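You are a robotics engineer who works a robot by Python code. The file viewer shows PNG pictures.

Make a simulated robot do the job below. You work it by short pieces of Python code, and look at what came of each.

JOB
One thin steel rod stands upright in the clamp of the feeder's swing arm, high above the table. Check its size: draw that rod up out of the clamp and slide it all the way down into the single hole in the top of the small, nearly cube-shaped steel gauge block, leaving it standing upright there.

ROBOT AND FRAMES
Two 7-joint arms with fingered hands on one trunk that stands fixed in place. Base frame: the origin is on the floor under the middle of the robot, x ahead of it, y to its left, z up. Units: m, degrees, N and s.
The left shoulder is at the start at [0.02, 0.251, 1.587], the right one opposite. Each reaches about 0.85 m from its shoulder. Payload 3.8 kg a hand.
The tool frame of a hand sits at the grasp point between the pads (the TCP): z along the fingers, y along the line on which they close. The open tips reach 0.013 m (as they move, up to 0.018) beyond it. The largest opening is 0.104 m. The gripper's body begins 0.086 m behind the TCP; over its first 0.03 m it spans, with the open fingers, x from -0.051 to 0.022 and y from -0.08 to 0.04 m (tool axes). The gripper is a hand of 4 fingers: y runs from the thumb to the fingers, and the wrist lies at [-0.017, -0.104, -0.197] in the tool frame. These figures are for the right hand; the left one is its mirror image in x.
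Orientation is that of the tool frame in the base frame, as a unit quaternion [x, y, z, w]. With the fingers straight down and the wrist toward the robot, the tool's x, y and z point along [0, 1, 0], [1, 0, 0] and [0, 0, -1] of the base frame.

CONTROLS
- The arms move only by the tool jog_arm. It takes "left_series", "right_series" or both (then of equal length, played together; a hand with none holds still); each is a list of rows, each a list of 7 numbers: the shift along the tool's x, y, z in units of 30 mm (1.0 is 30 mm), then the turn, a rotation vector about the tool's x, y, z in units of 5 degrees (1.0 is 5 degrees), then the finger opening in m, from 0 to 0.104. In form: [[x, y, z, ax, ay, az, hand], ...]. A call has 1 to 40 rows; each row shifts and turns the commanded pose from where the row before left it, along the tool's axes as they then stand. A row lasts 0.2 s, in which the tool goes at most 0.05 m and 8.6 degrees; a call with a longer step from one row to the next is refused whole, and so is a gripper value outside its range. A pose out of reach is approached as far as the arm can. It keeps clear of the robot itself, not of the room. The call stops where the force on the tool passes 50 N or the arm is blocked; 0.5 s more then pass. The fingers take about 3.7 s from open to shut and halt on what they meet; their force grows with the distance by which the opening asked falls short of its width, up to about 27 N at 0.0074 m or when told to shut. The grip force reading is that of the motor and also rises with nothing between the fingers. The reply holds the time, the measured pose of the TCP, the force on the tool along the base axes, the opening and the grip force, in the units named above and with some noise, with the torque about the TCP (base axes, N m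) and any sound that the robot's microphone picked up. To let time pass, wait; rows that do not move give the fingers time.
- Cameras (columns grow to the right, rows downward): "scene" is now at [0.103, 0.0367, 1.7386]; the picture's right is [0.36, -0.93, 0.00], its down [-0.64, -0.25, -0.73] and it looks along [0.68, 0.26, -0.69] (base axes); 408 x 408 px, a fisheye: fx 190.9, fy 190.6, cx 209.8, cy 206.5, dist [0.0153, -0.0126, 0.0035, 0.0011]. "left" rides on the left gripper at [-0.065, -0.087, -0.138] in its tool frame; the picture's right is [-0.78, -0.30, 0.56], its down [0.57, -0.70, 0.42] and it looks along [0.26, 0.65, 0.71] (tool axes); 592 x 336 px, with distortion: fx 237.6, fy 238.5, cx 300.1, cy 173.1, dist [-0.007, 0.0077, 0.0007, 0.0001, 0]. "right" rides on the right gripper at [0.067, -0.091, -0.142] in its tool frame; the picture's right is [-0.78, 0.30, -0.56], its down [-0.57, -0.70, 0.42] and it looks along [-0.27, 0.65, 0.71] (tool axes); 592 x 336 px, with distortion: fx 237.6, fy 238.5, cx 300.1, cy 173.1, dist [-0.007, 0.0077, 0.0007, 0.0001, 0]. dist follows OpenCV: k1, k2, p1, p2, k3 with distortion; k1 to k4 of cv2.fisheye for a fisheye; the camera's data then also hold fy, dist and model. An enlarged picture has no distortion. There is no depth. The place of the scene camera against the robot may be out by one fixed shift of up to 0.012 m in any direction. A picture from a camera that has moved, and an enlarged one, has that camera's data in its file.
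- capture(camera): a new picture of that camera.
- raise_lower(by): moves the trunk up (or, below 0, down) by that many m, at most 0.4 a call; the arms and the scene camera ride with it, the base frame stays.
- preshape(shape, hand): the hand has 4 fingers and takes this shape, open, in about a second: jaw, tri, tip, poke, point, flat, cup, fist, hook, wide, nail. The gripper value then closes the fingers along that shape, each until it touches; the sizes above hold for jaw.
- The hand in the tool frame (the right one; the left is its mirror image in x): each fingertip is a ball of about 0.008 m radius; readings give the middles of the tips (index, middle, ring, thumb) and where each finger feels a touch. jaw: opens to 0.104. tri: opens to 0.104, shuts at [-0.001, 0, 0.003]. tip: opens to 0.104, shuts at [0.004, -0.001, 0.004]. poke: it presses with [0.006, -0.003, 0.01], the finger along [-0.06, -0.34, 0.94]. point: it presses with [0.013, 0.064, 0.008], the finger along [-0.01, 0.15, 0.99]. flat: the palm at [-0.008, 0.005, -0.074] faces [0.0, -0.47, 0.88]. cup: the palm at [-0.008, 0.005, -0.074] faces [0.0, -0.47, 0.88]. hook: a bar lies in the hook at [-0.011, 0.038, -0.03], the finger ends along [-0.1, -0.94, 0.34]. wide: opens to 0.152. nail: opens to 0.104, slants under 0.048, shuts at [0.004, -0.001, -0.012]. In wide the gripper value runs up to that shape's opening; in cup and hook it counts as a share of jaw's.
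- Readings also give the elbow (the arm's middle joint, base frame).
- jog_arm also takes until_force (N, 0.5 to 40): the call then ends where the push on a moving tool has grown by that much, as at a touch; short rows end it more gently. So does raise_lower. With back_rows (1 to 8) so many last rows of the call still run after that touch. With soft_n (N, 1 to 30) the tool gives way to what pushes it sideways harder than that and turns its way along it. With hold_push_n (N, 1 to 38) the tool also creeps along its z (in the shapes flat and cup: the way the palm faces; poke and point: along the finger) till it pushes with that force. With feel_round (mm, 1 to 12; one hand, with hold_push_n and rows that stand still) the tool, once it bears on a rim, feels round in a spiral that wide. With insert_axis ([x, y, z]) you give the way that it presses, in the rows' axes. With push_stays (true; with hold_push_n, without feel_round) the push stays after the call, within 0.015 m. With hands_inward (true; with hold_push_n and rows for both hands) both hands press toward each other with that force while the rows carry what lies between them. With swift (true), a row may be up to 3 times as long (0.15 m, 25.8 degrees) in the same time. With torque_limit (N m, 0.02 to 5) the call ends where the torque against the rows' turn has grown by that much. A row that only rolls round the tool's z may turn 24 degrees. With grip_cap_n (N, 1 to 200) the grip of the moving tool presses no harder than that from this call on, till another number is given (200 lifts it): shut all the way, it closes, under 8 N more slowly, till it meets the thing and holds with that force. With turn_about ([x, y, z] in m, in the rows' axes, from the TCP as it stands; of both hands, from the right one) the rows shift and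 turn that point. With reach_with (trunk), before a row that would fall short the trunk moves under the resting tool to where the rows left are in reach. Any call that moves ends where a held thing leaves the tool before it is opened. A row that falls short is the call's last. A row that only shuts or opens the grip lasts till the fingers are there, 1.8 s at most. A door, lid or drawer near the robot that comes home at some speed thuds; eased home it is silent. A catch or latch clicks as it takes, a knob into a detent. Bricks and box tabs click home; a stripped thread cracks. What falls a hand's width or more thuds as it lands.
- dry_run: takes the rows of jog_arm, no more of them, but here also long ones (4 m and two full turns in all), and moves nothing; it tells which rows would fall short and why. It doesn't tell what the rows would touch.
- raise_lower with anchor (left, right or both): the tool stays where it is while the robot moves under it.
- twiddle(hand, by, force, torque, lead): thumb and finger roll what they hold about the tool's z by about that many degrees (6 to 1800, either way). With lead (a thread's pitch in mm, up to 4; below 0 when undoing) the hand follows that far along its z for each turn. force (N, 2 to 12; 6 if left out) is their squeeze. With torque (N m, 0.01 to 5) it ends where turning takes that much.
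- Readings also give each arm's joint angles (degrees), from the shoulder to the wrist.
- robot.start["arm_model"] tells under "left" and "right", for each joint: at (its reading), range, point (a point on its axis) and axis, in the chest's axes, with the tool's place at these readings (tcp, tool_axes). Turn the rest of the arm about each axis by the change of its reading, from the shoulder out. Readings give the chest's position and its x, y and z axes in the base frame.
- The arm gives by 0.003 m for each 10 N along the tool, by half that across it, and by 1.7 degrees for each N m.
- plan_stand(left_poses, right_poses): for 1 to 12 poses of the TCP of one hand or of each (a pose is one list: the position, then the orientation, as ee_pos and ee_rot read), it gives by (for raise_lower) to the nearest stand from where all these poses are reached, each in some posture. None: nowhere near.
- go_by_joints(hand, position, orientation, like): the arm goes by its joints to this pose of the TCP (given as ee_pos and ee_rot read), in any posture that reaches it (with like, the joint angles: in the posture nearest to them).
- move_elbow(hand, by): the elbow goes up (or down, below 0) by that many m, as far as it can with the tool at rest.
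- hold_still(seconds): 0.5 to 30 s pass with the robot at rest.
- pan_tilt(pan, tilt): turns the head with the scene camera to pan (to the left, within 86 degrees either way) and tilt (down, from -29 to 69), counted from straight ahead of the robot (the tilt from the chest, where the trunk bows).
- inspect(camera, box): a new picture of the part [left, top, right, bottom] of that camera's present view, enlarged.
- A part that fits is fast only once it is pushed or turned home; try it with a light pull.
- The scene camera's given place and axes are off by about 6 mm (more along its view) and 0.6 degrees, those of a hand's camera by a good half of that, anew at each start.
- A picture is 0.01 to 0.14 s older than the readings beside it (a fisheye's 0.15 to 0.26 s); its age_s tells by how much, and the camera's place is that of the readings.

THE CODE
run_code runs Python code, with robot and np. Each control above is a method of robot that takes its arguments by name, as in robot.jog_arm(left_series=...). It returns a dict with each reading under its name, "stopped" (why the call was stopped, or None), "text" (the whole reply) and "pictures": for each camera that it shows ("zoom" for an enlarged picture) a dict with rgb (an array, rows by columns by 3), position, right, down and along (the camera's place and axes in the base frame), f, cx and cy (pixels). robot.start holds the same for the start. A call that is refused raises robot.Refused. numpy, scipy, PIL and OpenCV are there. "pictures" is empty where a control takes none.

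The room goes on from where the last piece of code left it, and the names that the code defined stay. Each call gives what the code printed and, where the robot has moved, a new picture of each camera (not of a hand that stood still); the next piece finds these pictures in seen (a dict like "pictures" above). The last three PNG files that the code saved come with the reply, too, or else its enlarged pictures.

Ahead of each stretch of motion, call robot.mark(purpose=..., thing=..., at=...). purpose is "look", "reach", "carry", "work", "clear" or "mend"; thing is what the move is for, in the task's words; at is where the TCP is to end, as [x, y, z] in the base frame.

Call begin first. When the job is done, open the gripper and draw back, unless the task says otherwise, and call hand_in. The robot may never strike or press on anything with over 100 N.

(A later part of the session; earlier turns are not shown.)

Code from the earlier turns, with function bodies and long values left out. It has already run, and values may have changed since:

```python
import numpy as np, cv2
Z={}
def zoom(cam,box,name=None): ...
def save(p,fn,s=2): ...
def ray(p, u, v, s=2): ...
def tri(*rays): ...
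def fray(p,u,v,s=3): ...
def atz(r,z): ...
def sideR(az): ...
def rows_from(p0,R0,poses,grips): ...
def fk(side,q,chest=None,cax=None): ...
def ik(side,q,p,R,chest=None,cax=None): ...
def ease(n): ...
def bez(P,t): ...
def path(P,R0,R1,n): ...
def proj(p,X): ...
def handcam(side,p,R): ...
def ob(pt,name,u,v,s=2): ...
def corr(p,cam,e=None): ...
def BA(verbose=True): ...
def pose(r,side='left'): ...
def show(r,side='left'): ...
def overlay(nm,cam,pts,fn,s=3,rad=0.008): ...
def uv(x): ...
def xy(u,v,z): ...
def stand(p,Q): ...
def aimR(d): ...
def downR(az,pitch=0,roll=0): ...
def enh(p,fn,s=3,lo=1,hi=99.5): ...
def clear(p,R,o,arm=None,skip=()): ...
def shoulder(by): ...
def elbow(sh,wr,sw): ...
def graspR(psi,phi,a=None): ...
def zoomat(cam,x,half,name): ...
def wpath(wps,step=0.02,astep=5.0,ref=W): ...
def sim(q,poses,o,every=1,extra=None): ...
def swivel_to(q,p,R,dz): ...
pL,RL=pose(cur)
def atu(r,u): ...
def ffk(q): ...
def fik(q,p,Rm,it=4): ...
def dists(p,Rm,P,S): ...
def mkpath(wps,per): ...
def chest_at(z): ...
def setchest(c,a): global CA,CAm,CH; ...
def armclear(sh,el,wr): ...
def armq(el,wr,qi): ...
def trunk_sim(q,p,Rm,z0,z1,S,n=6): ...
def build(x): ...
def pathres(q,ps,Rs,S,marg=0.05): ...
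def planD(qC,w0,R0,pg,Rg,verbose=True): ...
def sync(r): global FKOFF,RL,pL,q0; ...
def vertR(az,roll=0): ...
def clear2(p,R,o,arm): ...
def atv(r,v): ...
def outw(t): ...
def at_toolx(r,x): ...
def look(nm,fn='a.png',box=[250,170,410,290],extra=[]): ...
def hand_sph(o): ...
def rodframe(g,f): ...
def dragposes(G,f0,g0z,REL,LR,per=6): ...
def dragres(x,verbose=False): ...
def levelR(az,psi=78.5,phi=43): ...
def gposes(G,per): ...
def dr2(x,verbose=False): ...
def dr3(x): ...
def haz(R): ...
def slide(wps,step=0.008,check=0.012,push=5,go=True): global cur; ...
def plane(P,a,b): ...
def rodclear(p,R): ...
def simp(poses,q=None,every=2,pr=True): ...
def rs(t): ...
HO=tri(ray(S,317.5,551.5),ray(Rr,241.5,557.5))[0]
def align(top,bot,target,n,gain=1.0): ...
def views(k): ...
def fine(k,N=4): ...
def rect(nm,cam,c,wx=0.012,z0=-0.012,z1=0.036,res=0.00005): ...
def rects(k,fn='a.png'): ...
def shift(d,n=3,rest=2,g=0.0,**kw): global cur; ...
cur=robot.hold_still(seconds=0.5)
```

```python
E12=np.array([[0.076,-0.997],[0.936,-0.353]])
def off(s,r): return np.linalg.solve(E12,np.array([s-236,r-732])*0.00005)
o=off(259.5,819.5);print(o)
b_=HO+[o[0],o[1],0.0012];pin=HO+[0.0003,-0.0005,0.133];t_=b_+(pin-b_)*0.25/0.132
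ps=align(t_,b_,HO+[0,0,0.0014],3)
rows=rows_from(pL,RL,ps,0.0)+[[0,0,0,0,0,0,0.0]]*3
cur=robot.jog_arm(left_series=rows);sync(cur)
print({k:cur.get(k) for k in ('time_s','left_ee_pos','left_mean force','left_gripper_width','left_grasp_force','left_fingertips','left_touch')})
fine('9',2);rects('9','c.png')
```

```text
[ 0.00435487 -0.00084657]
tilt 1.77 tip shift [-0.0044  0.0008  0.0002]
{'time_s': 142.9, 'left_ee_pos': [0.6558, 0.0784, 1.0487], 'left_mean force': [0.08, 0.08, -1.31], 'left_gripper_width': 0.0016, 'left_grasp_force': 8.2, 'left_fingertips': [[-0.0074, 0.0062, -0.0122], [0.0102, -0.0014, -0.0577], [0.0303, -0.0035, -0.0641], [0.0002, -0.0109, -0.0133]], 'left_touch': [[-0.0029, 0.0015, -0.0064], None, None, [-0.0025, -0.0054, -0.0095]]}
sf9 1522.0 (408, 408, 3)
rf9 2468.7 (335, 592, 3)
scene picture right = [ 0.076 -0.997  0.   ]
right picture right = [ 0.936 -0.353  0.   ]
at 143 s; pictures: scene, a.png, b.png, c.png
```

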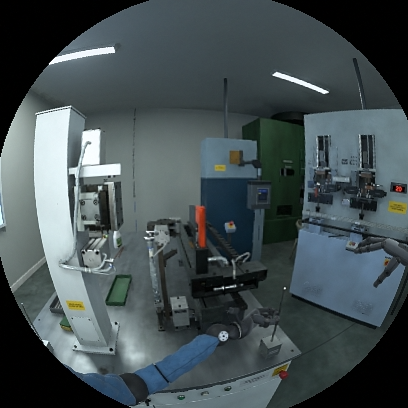

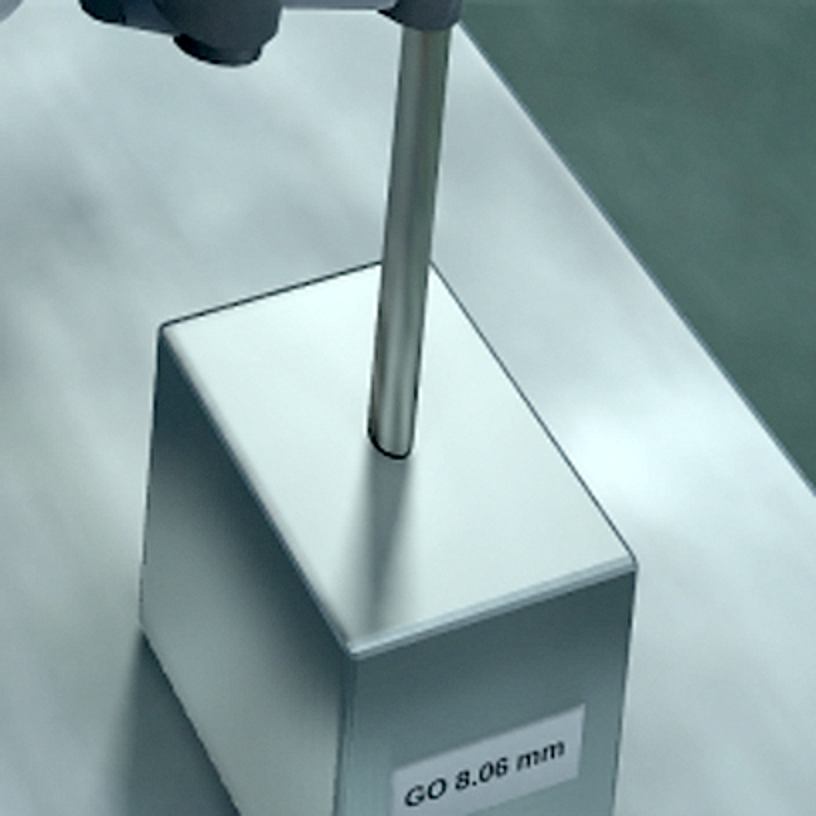

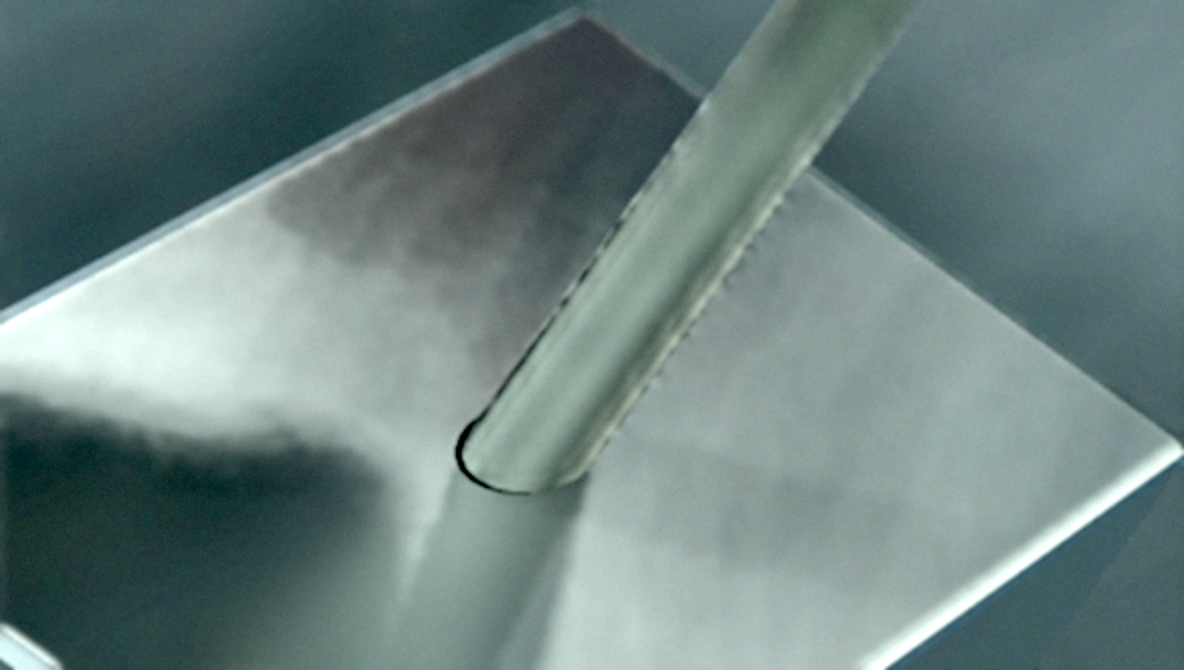

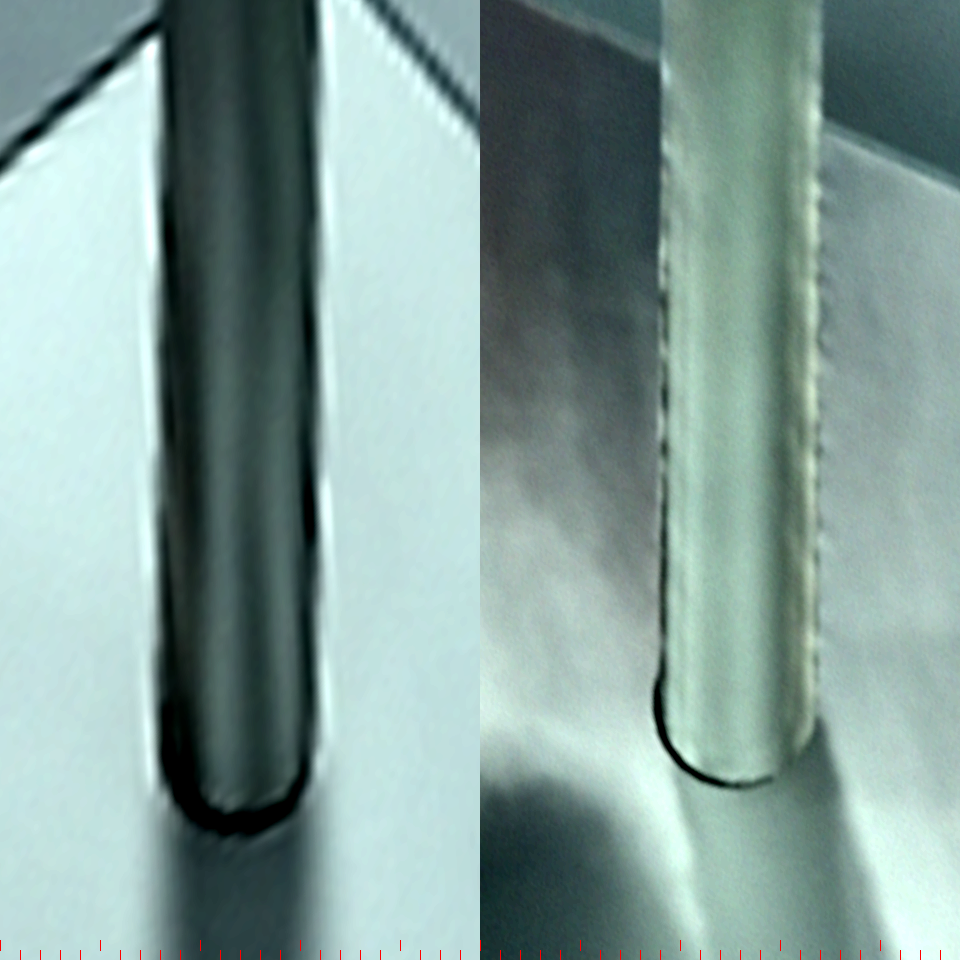

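```python
def brows(ds,g=0.0): return [[*map(float,RL.inv().apply(np.array(d))/0.03),0,0,0,g] for d in ds]
def rep(): print(cur['stopped'],{k:cur.get(k) for k in ('time_s','left_ee_pos','left_contact_force','left_mean force','left_gripper_width','left_grasp_force','left_fingertips','left_touch')})
robot.mark(purpose='work',thing='steel rod into the gauge block hole',at=[float(x) for x in pL+[0,0,-0.008]])
cur=robot.jog_arm(left_series=brows([[-0.0004,0,0]]+[[0,0,-0.0005]]*6+[[0,0,-0.001]]*5),until_force=2.5);sync(cur);rep()
print(cur['text'][:300])
fine('10',2);rects('10','c.png')
```

```text
stopped in row 6 (left hand): the force on the tool changed by as much as was asked; the commanded pose now lies on the row's line, as far along as the tool got {'time_s': 144.7, 'left_ee_pos': [0.6557, 0.0777, 1.0494], 'left_contact_force': [0.3, 0.0, 0.1], 'left_mean force': None, 'left_gripper_width': 0.0016, 'left_grasp_force': 8.7, 'left_fingertips': [[-0.0074, 0.0062, -0.0122], [0.0102, -0.0014, -0.0577], [0.0303, -0.0035, -0.0641], [0.0002, -0.0109, -0.0133]], 'left_touch': [[-0.0033, 0.0016, -0.0058], None, None, [-0.0019, -0.0063, -0.0101]]}
time_s: 144.7
left_ee_pos: [0.6557, 0.0777, 1.0494]
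left_ee_rot: [0.322, 0.615, -0.489, 0.528]
left_contact_force: [0.3, 0.0, 0.1]
left_moment: [0.01, 0.0, 0.02]
left_gripper_width: 0.0016
left_grasp_force: 8.7
left_shape: nail
left_fingertips: [[-0.0074, 0.0062, -0.0122], [0.0102, -0.0014, -0.0577]
sf10 1522.0 (408, 408, 3)
rf10 2468.7 (335, 592, 3)
scene picture right = [ 0.076 -0.997  0.   ]
right picture right = [ 0.936 -0.353  0.   ]
at 145 s; pictures: scene, a.png, b.png, c.png
```

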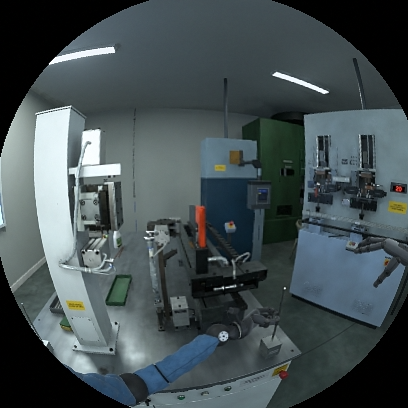

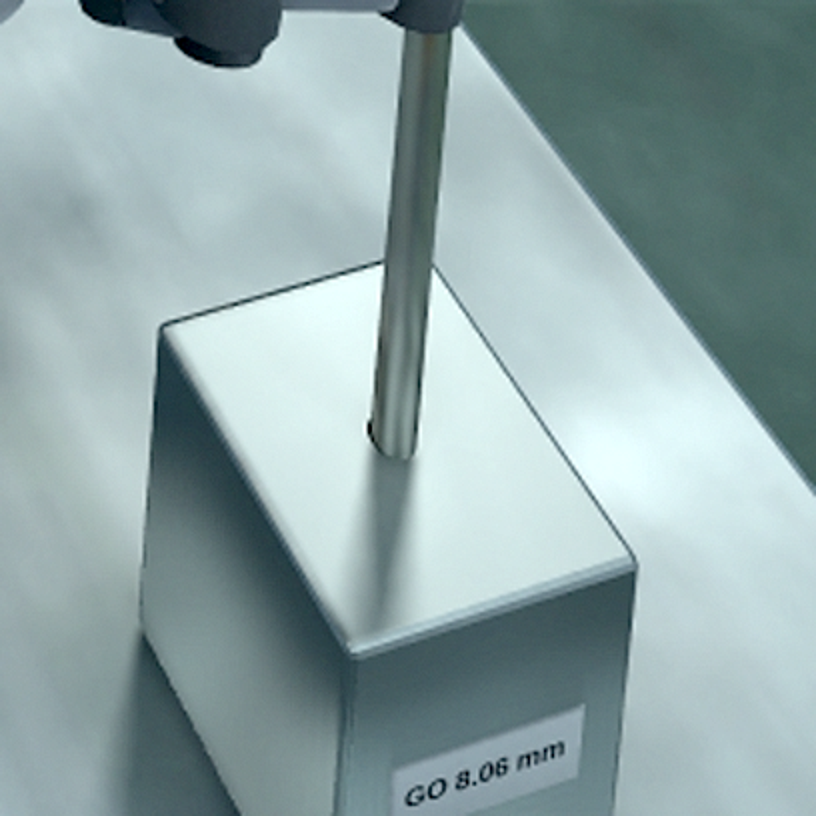

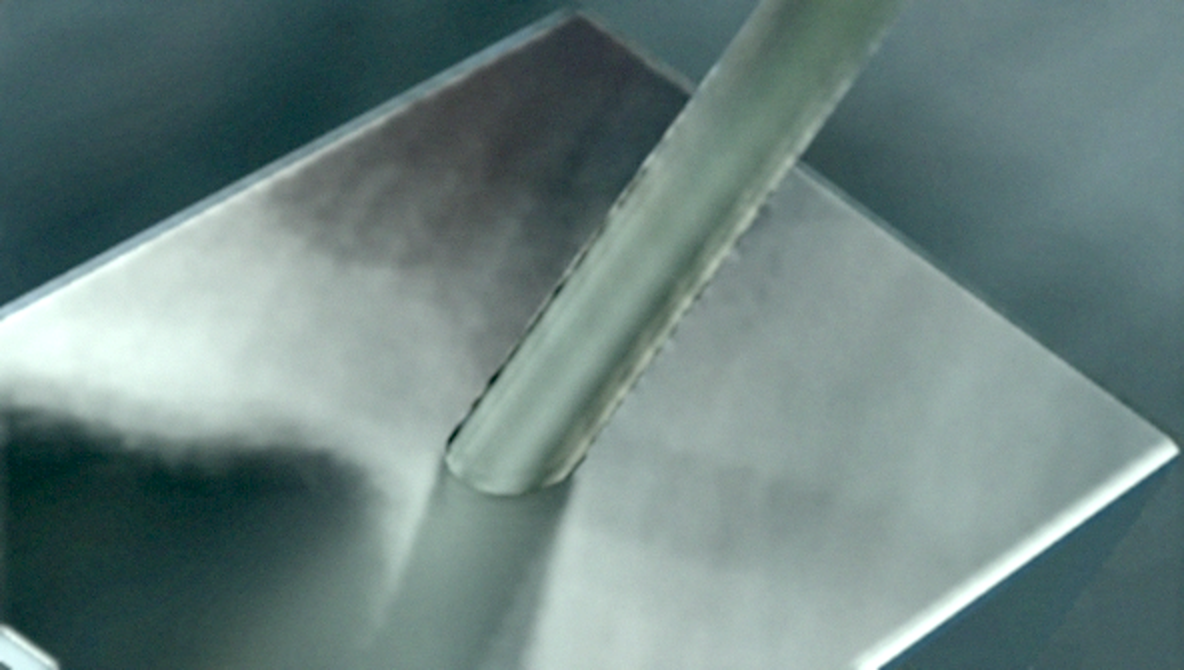

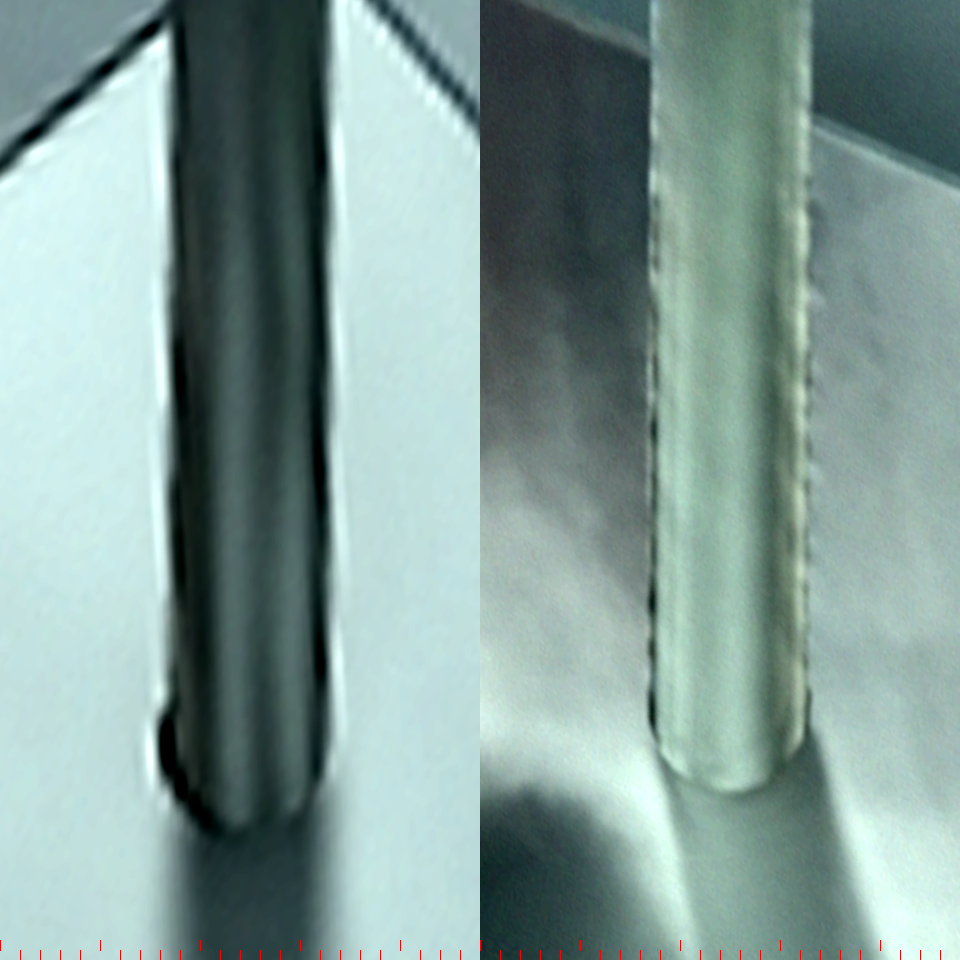

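```python
cur=robot.jog_arm(left_series=brows([[0,0,0.0003],[0.00045,0.00075,0],[0,0,0],[0,0,0],[0,0,0]]));sync(cur);rep()
fine('11',2);rects('11','c.png')
```

```text
None {'time_s': 145.7, 'left_ee_pos': [0.6557, 0.0791, 1.0492], 'left_contact_force': [-0.3, -0.4, -1.1], 'left_mean force': [-0.07, 0.11, -0.99], 'left_gripper_width': 0.0016, 'left_grasp_force': 7.9, 'left_fingertips': [[-0.0074, 0.0062, -0.0122], [0.0102, -0.0014, -0.0577], [0.0303, -0.0035, -0.0641], [0.0002, -0.0109, -0.0133]], 'left_touch': [[-0.0028, 0.0011, -0.0057], None, None, [-0.0018, -0.0059, -0.0098]]}
sf11 1522.0 (408, 408, 3)
rf11 2468.7 (335, 592, 3)
scene picture right = [ 0.076 -0.997  0.   ]
right picture right = [ 0.936 -0.353  0.   ]
at 146 s; pictures: scene, a.png, b.png, c.png
```

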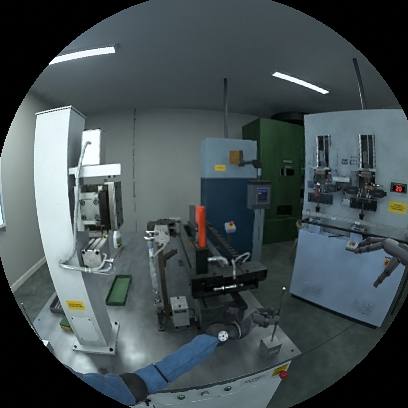

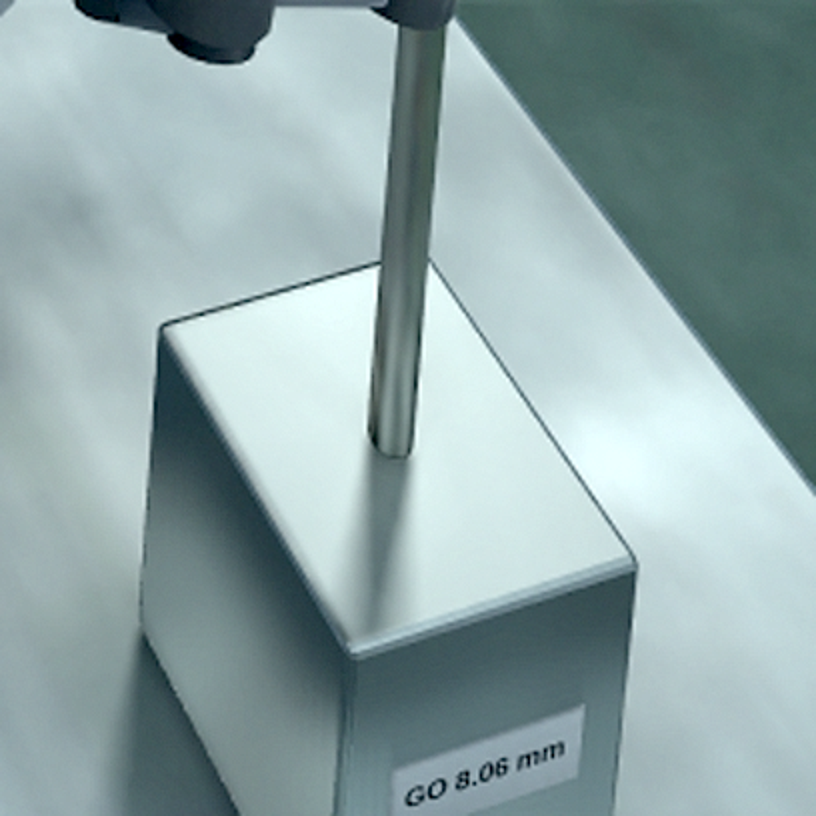

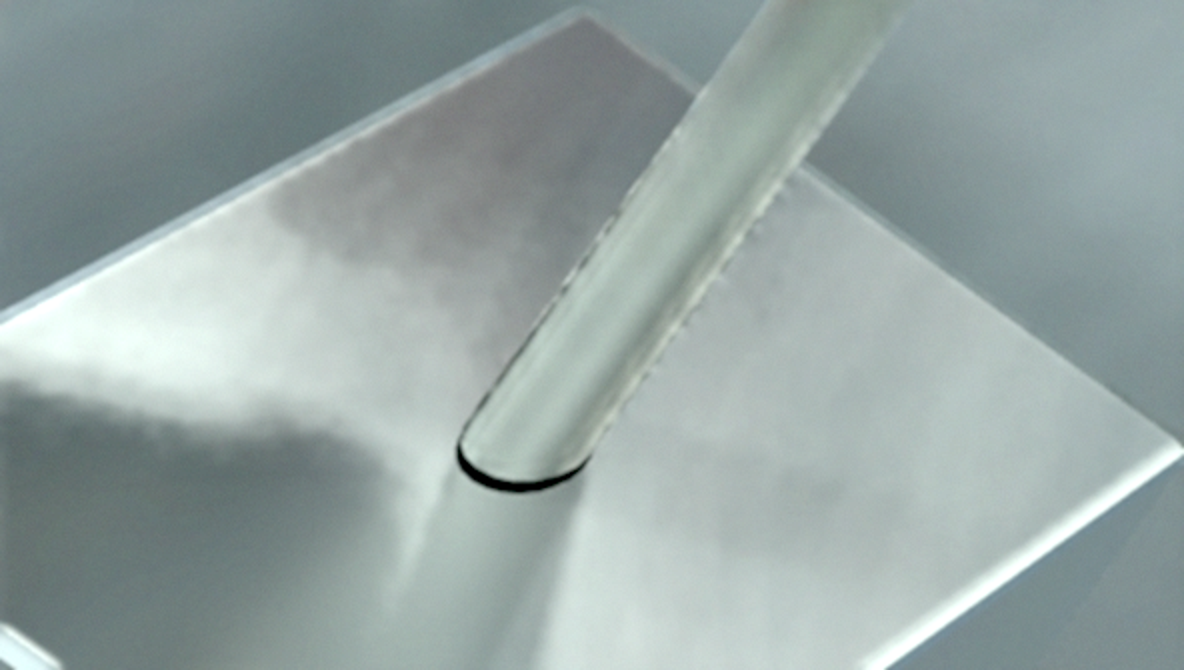

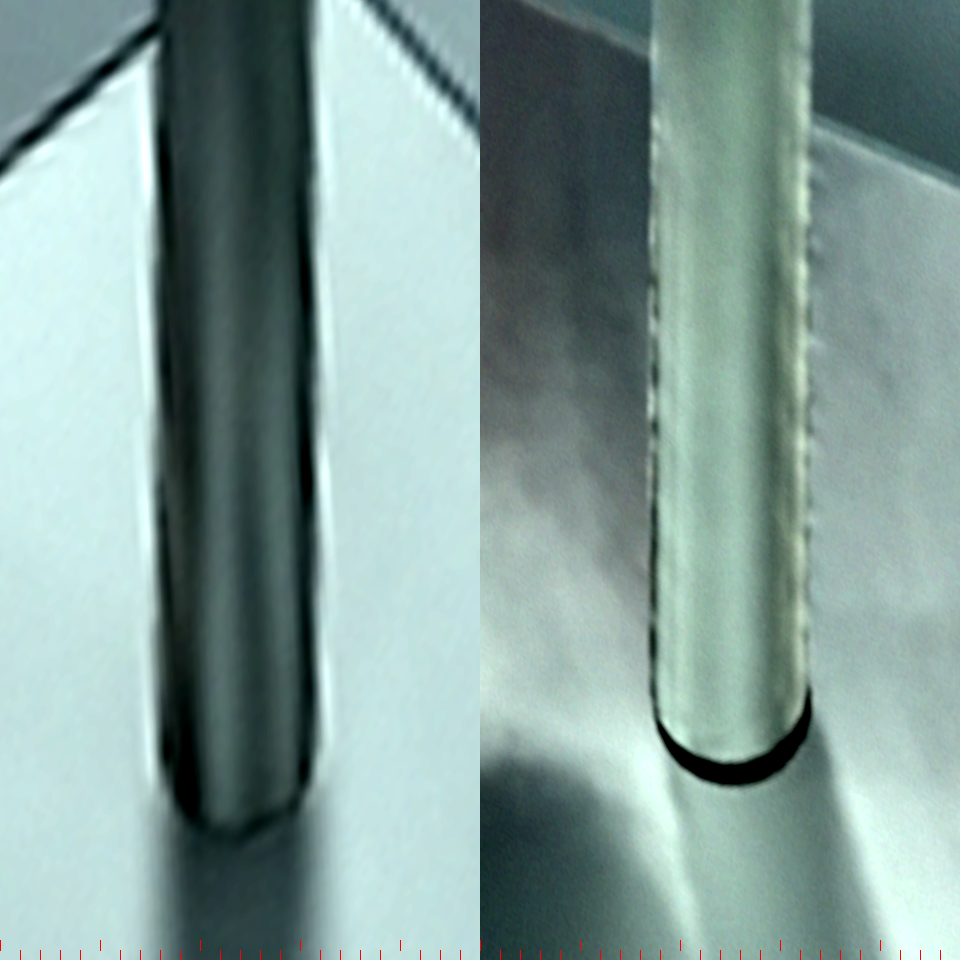

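```python
cur=robot.hold_still(seconds=0.5);sync(cur);rep()
def fine(k,N=2):
    for cam,half,nm in (('scene',10,'sf'+k),('right',16,'rf'+k)):
        zoomat(cam,HO+[0,0,0.01],half,nm)
fine('12');rects('12','c.png')
```

```text
None {'time_s': 146.2, 'left_ee_pos': [0.6557, 0.0791, 1.0493], 'left_contact_force': [0.2, -0.5, -0.6], 'left_mean force': [-0.2, 0.25, -0.69], 'left_gripper_width': 0.0016, 'left_grasp_force': 7.4, 'left_fingertips': [[-0.0074, 0.0062, -0.0122], [0.0102, -0.0014, -0.0577], [0.0303, -0.0035, -0.0641], [0.0002, -0.0109, -0.0133]], 'left_touch': [[-0.0028, 0.0005, -0.0062], None, None, [-0.0016, -0.0067, -0.0095]]}
scene picture right = [ 0.076 -0.997  0.   ]
right picture right = [ 0.936 -0.353  0.   ]
at 146 s; pictures: scene, c.png
```

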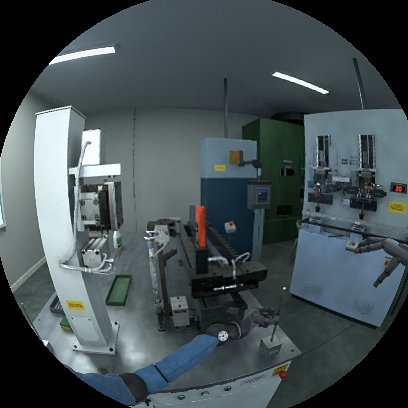

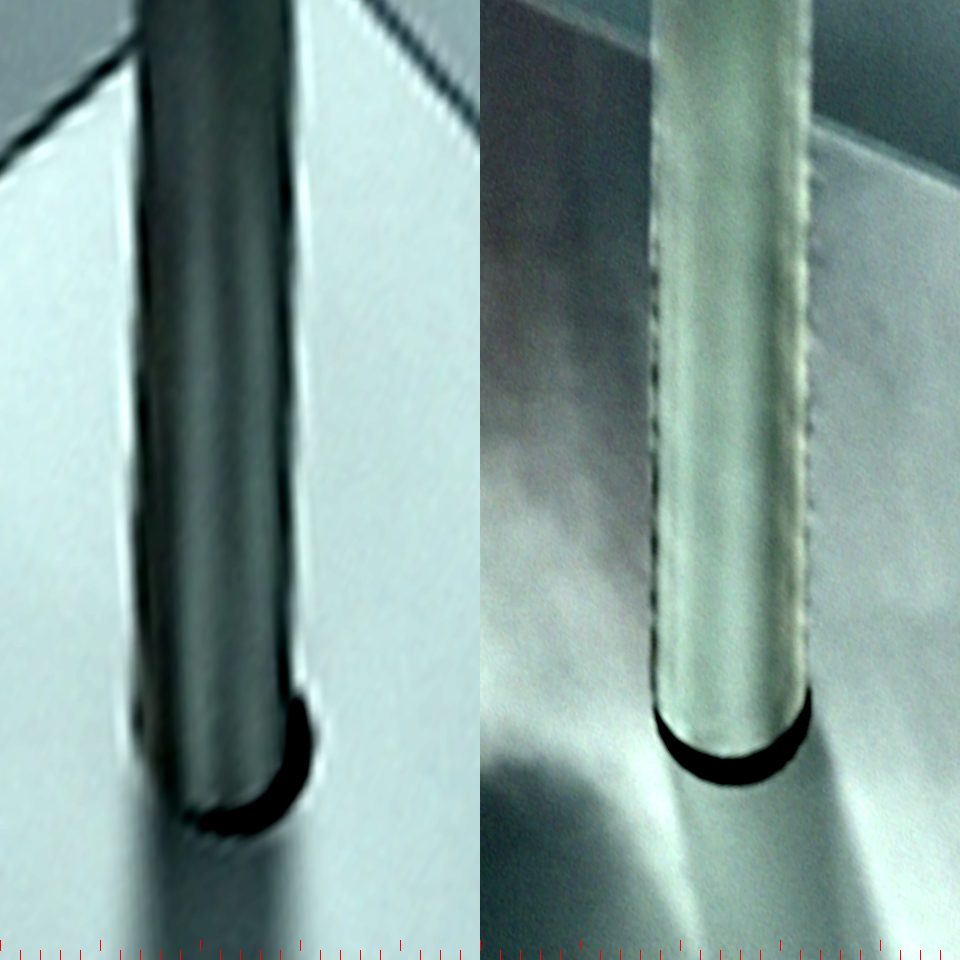

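```python
print(off(213.5,730))
cur=robot.jog_arm(left_series=brows([[-0.00006,-0.0002,-0.00018]]*4+[[0,0,0]]*4));sync(cur);rep()
fine('13');rects('13','c.png')
```

```text
[0.00032815 0.0011534 ]
None {'time_s': 147.9, 'left_ee_pos': [0.6541, 0.0793, 1.0485], 'left_contact_force': [0.3, 0.3, 0.9], 'left_mean force': [0.09, -0.06, 1.12], 'left_gripper_width': 0.0016, 'left_grasp_force': 8.7, 'left_fingertips': [[-0.0074, 0.0062, -0.0122], [0.0102, -0.0014, -0.0577], [0.0303, -0.0035, -0.0641], [0.0002, -0.0109, -0.0133]], 'left_touch': [[-0.0031, 0.001, -0.0065], None, None, [-0.0022, -0.0052, -0.0095]]}
scene picture right = [ 0.076 -0.997  0.   ]
right picture right = [ 0.936 -0.353  0.   ]
at 148 s; pictures: scene, c.png
```

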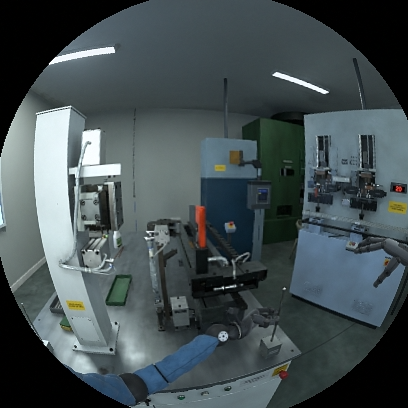

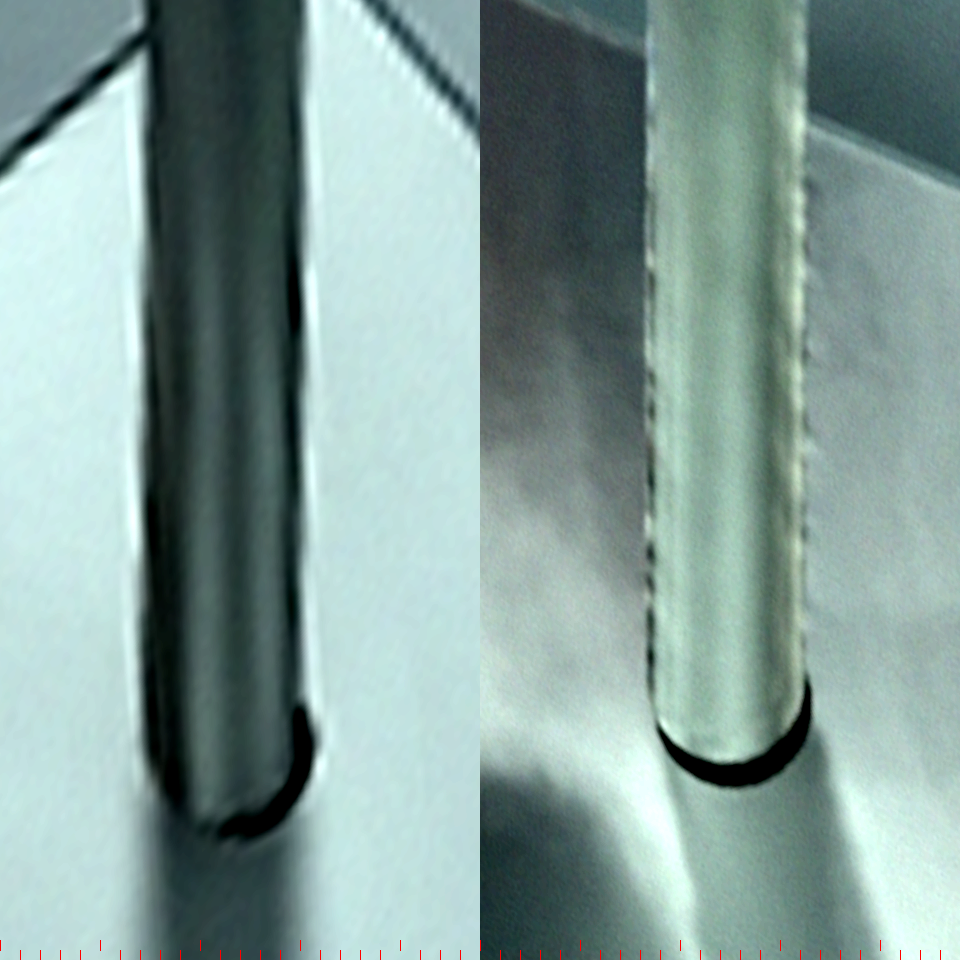

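```python
print(off(220.5,726))
cur=robot.jog_arm(left_series=brows([[0.00001,-0.0002,0.00007]]*4+[[0,0,0]]*4));sync(cur);rep()
fine('14');rects('14','c.png')
```

```text
[-2.81619747e-05  7.75185246e-04]
None {'time_s': 149.6, 'left_ee_pos': [0.654, 0.0766, 1.0487], 'left_contact_force': [-0.8, 0.2, -0.4], 'left_mean force': [0.23, -0.27, 0.02], 'left_gripper_width': 0.0016, 'left_grasp_force': 7.6, 'left_fingertips': [[-0.0074, 0.0062, -0.0122], [0.0102, -0.0014, -0.0577], [0.0303, -0.0035, -0.0641], [-0.0001, -0.0122, -0.013]], 'left_touch': [[-0.004, 0.0011, -0.0059], None, None, [-0.002, -0.0054, -0.0084]]}
scene picture right = [ 0.076 -0.997  0.   ]
right picture right = [ 0.936 -0.353  0.   ]
at 150 s; pictures: scene, c.png
```

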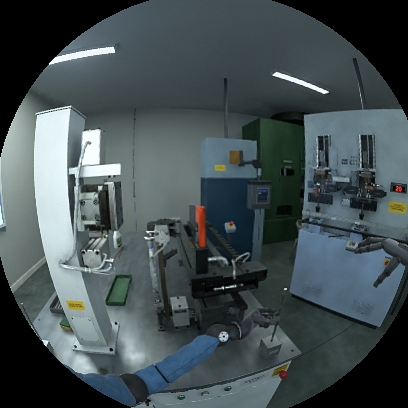

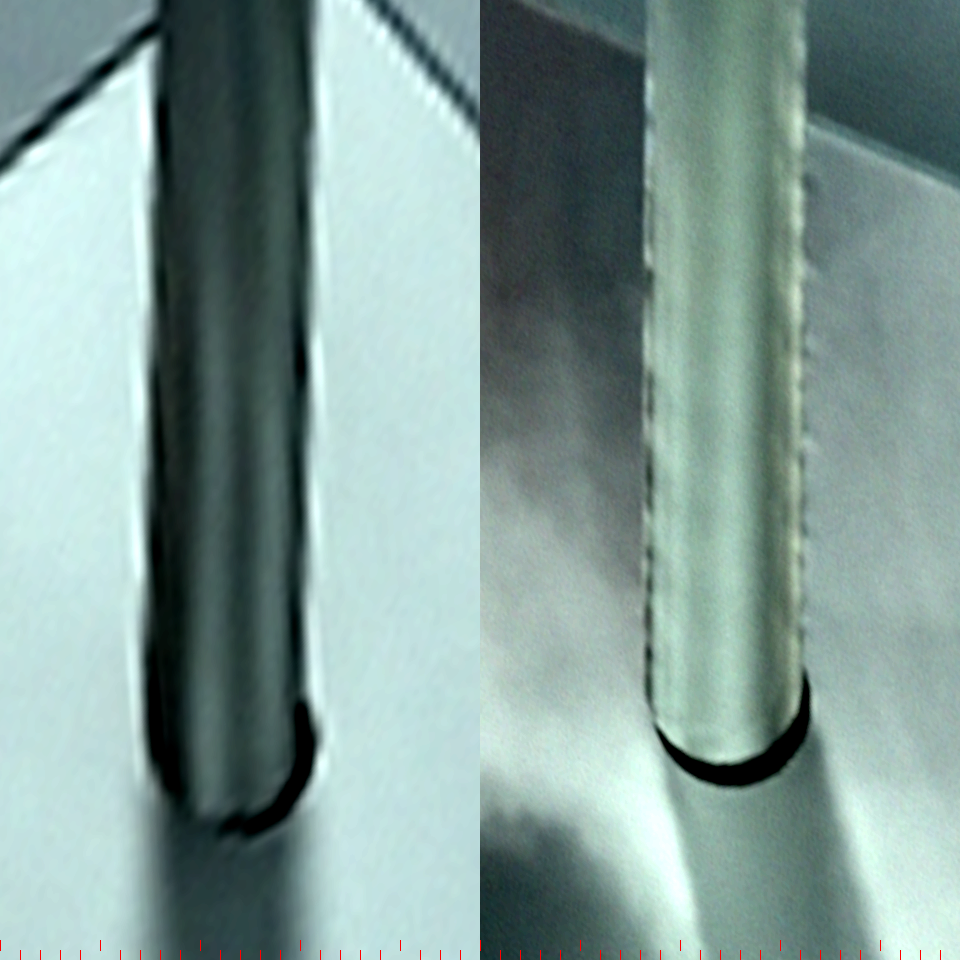

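```python
cur=robot.jog_arm(left_series=brows([[0.0004,0,0.00004]]*2+[[0.0001,0,0.00008]]*2+[[0,0,0]]*4));sync(cur);rep()
fine('15');rects('15','c.png')
```

```text
None {'time_s': 151.3, 'left_ee_pos': [0.6566, 0.0774, 1.0496], 'left_contact_force': [0.3, -0.3, -1.1], 'left_mean force': [-0.21, -0.14, -0.99], 'left_gripper_width': 0.0016, 'left_grasp_force': 8.5, 'left_fingertips': [[-0.0074, 0.0062, -0.0122], [0.0102, -0.0014, -0.0577], [0.0303, -0.0035, -0.0641], [0.0, -0.0107, -0.0139]], 'left_touch': [[-0.0024, 0.0019, -0.0063], None, None, [-0.0013, -0.0059, -0.0098]]}
scene picture right = [ 0.076 -0.997  0.   ]
right picture right = [ 0.936 -0.353  0.   ]
at 151 s; pictures: scene, c.png
```

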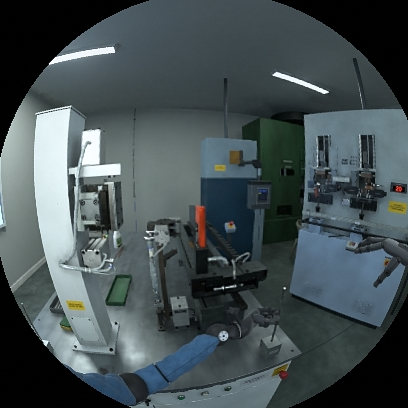

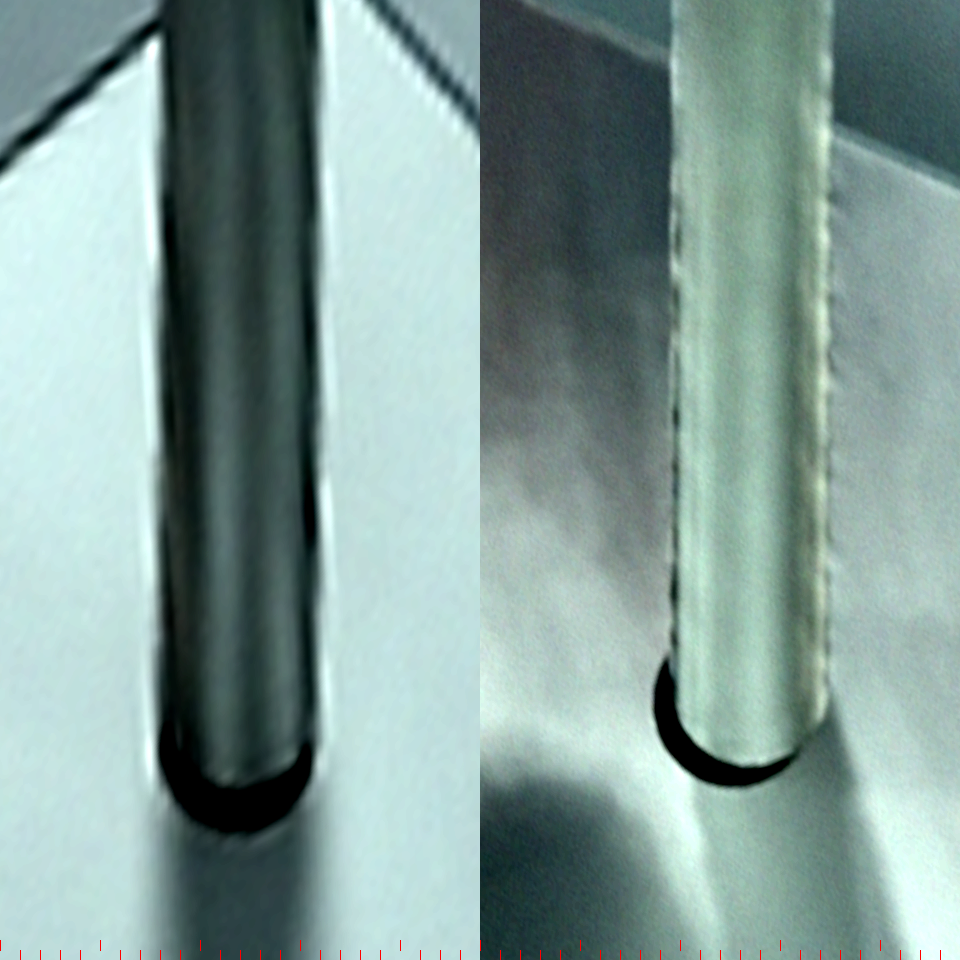

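```python
print(off(236.5,750),cur['left_joint angles'])
cur=robot.jog_arm(left_series=brows([[-0.00045,-0.00004,-0.0001]]*2+[[0,0,-0.0002]]+[[0,0,0]]*4));sync(cur);rep();print(cur['left_joint angles'])
fine('16');rects('16','c.png')
```

```text
[9.80262897e-04 4.96489269e-05] [29.5, 14.1, -22.4, 81.6, 61.0, -24.1, 65.5]
None {'time_s': 152.8, 'left_ee_pos': [0.654, 0.0777, 1.0499], 'left_contact_force': [0.3, -0.3, 1.9], 'left_mean force': [0.04, -0.22, 1.46], 'left_gripper_width': 0.0016, 'left_grasp_force': 8.2, 'left_fingertips': [[-0.0074, 0.0062, -0.0122], [0.0102, -0.0014, -0.0577], [0.0303, -0.0035, -0.0641], [0.0003, -0.0112, -0.0132]], 'left_touch': [[-0.0032, -0.0003, -0.0065], None, None, [-0.0019, -0.0058, -0.0096]]}
[29.4, 14.0, -22.4, 81.6, 60.8, -24.0, 65.6]
scene picture right = [ 0.076 -0.997  0.   ]
right picture right = [ 0.936 -0.353  0.   ]
at 153 s; pictures: scene, c.png
```

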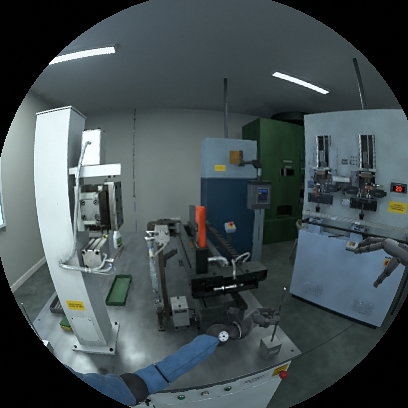

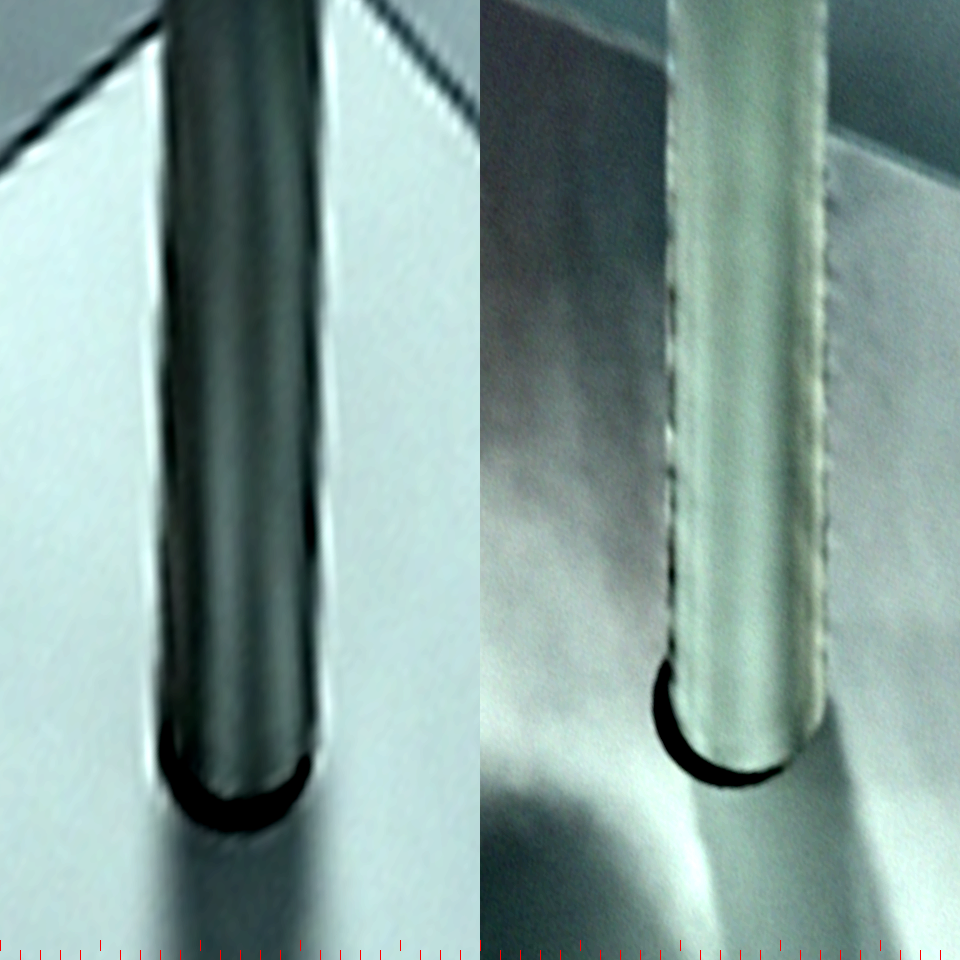

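```python
cur=robot.jog_arm(left_series=brows([[-0.0005,0,0.00002]]*6+[[0,0,0]]*4));sync(cur);rep();print(cur['left_joint angles'])
fine('17');rects('17','c.png');zoom('left',[170,110,520,300],'l_8');enh(Z['l_8'],'d.png',2)
```

```text
None {'time_s': 154.9, 'left_ee_pos': [0.6524, 0.0781, 1.0476], 'left_contact_force': [0.7, -0.1, 2.7], 'left_mean force': [0.22, -0.03, 2.79], 'left_gripper_width': 0.0016, 'left_grasp_force': 8.2, 'left_fingertips': [[-0.0074, 0.0062, -0.0122], [0.0102, -0.0014, -0.0577], [0.0303, -0.0035, -0.0641], [0.0003, -0.0112, -0.0132]], 'left_touch': [[-0.0032, 0.0003, -0.0067], None, None, [-0.0029, -0.0058, -0.0087]]}
[28.7, 14.0, -22.1, 82.6, 60.0, -24.3, 66.2]
scene picture right = [ 0.076 -0.997  0.   ]
right picture right = [ 0.936 -0.353  0.   ]
l_8 {'position': array([0.5416, 0.1897, 1.1281]), 'right': array([ 0.0978, -0.5229,  0.8467]), 'down': array([-0.6308, -0.6907, -0.3536]), 'along': array([ 0.7697, -0.4995, -0.3975]), 'f': 401.5, 'cx': 220.2, 'cy': 113.6, 'age_s': 0.026} (335, 592, 3)
at 155 s; pictures: scene, left, c.png, d.png
```

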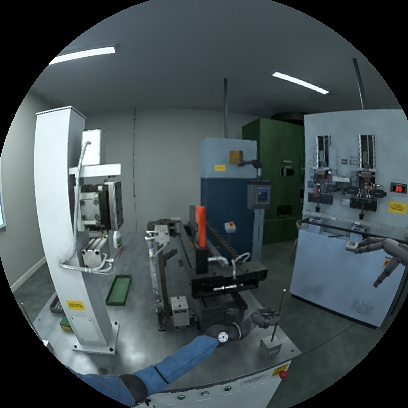

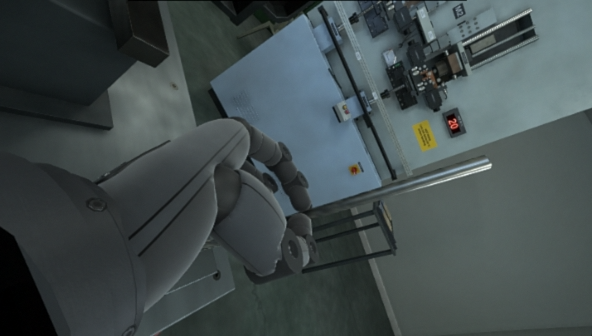

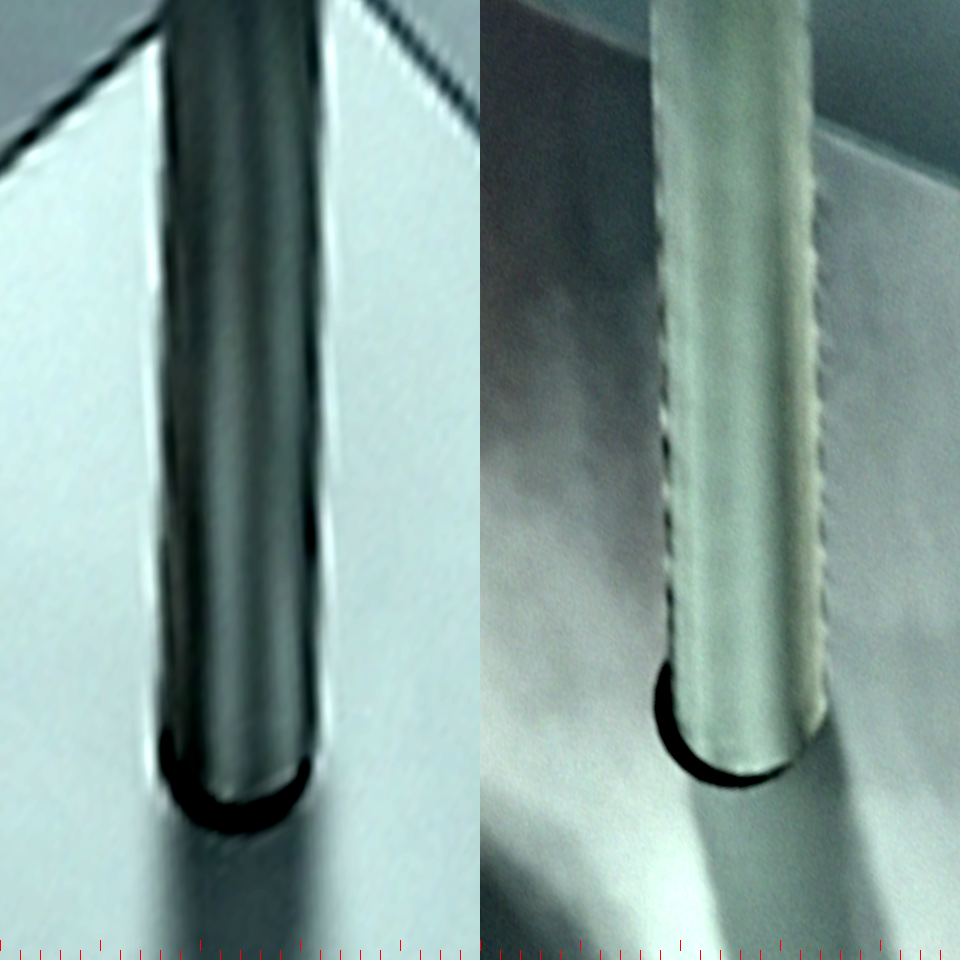

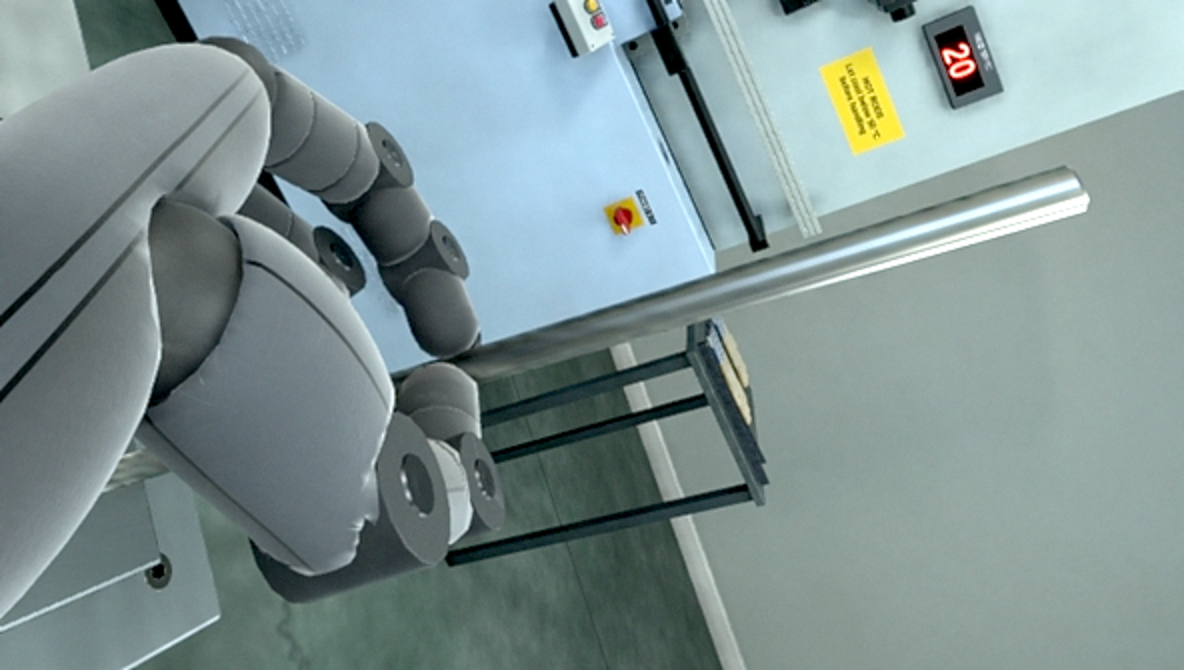

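```python
cur=robot.jog_arm(left_series=brows([[-0.0006,0,0.00008]]*8+[[0,0,0]]*3));sync(cur);rep();print(cur['left_joint angles'])
fine('18');rects('18','c.png');zoom('left',[170,110,520,300],'l_8');enh(Z['l_8'],'d.png',2)
```

```text
None {'time_s': 157.2, 'left_ee_pos': [0.6471, 0.0764, 1.0481], 'left_contact_force': [-0.1, 0.4, 0.3], 'left_mean force': [0.05, 0.38, -0.47], 'left_gripper_width': 0.0016, 'left_grasp_force': 8.0, 'left_fingertips': [[-0.0074, 0.0062, -0.0122], [0.0102, -0.0014, -0.0577], [0.0303, -0.0035, -0.0641], [0.0003, -0.0112, -0.0132]], 'left_touch': [[-0.0025, 0.0009, -0.0064], None, None, [-0.0024, -0.0057, -0.009]]}
[27.7, 13.9, -21.7, 84.0, 58.6, -24.7, 67.2]
scene picture right = [ 0.076 -0.997  0.   ]
right picture right = [ 0.936 -0.353  0.   ]
l_8 {'position': array([0.5377, 0.1876, 1.1283]), 'right': array([ 0.0995, -0.5213,  0.8476]), 'down': array([-0.6312, -0.6915, -0.3512]), 'along': array([ 0.7692, -0.5   , -0.3978]), 'f': 401.5, 'cx': 220.2, 'cy': 113.6, 'age_s': 0.05} (335, 592, 3)
at 157 s; pictures: scene, left, c.png, d.png
```

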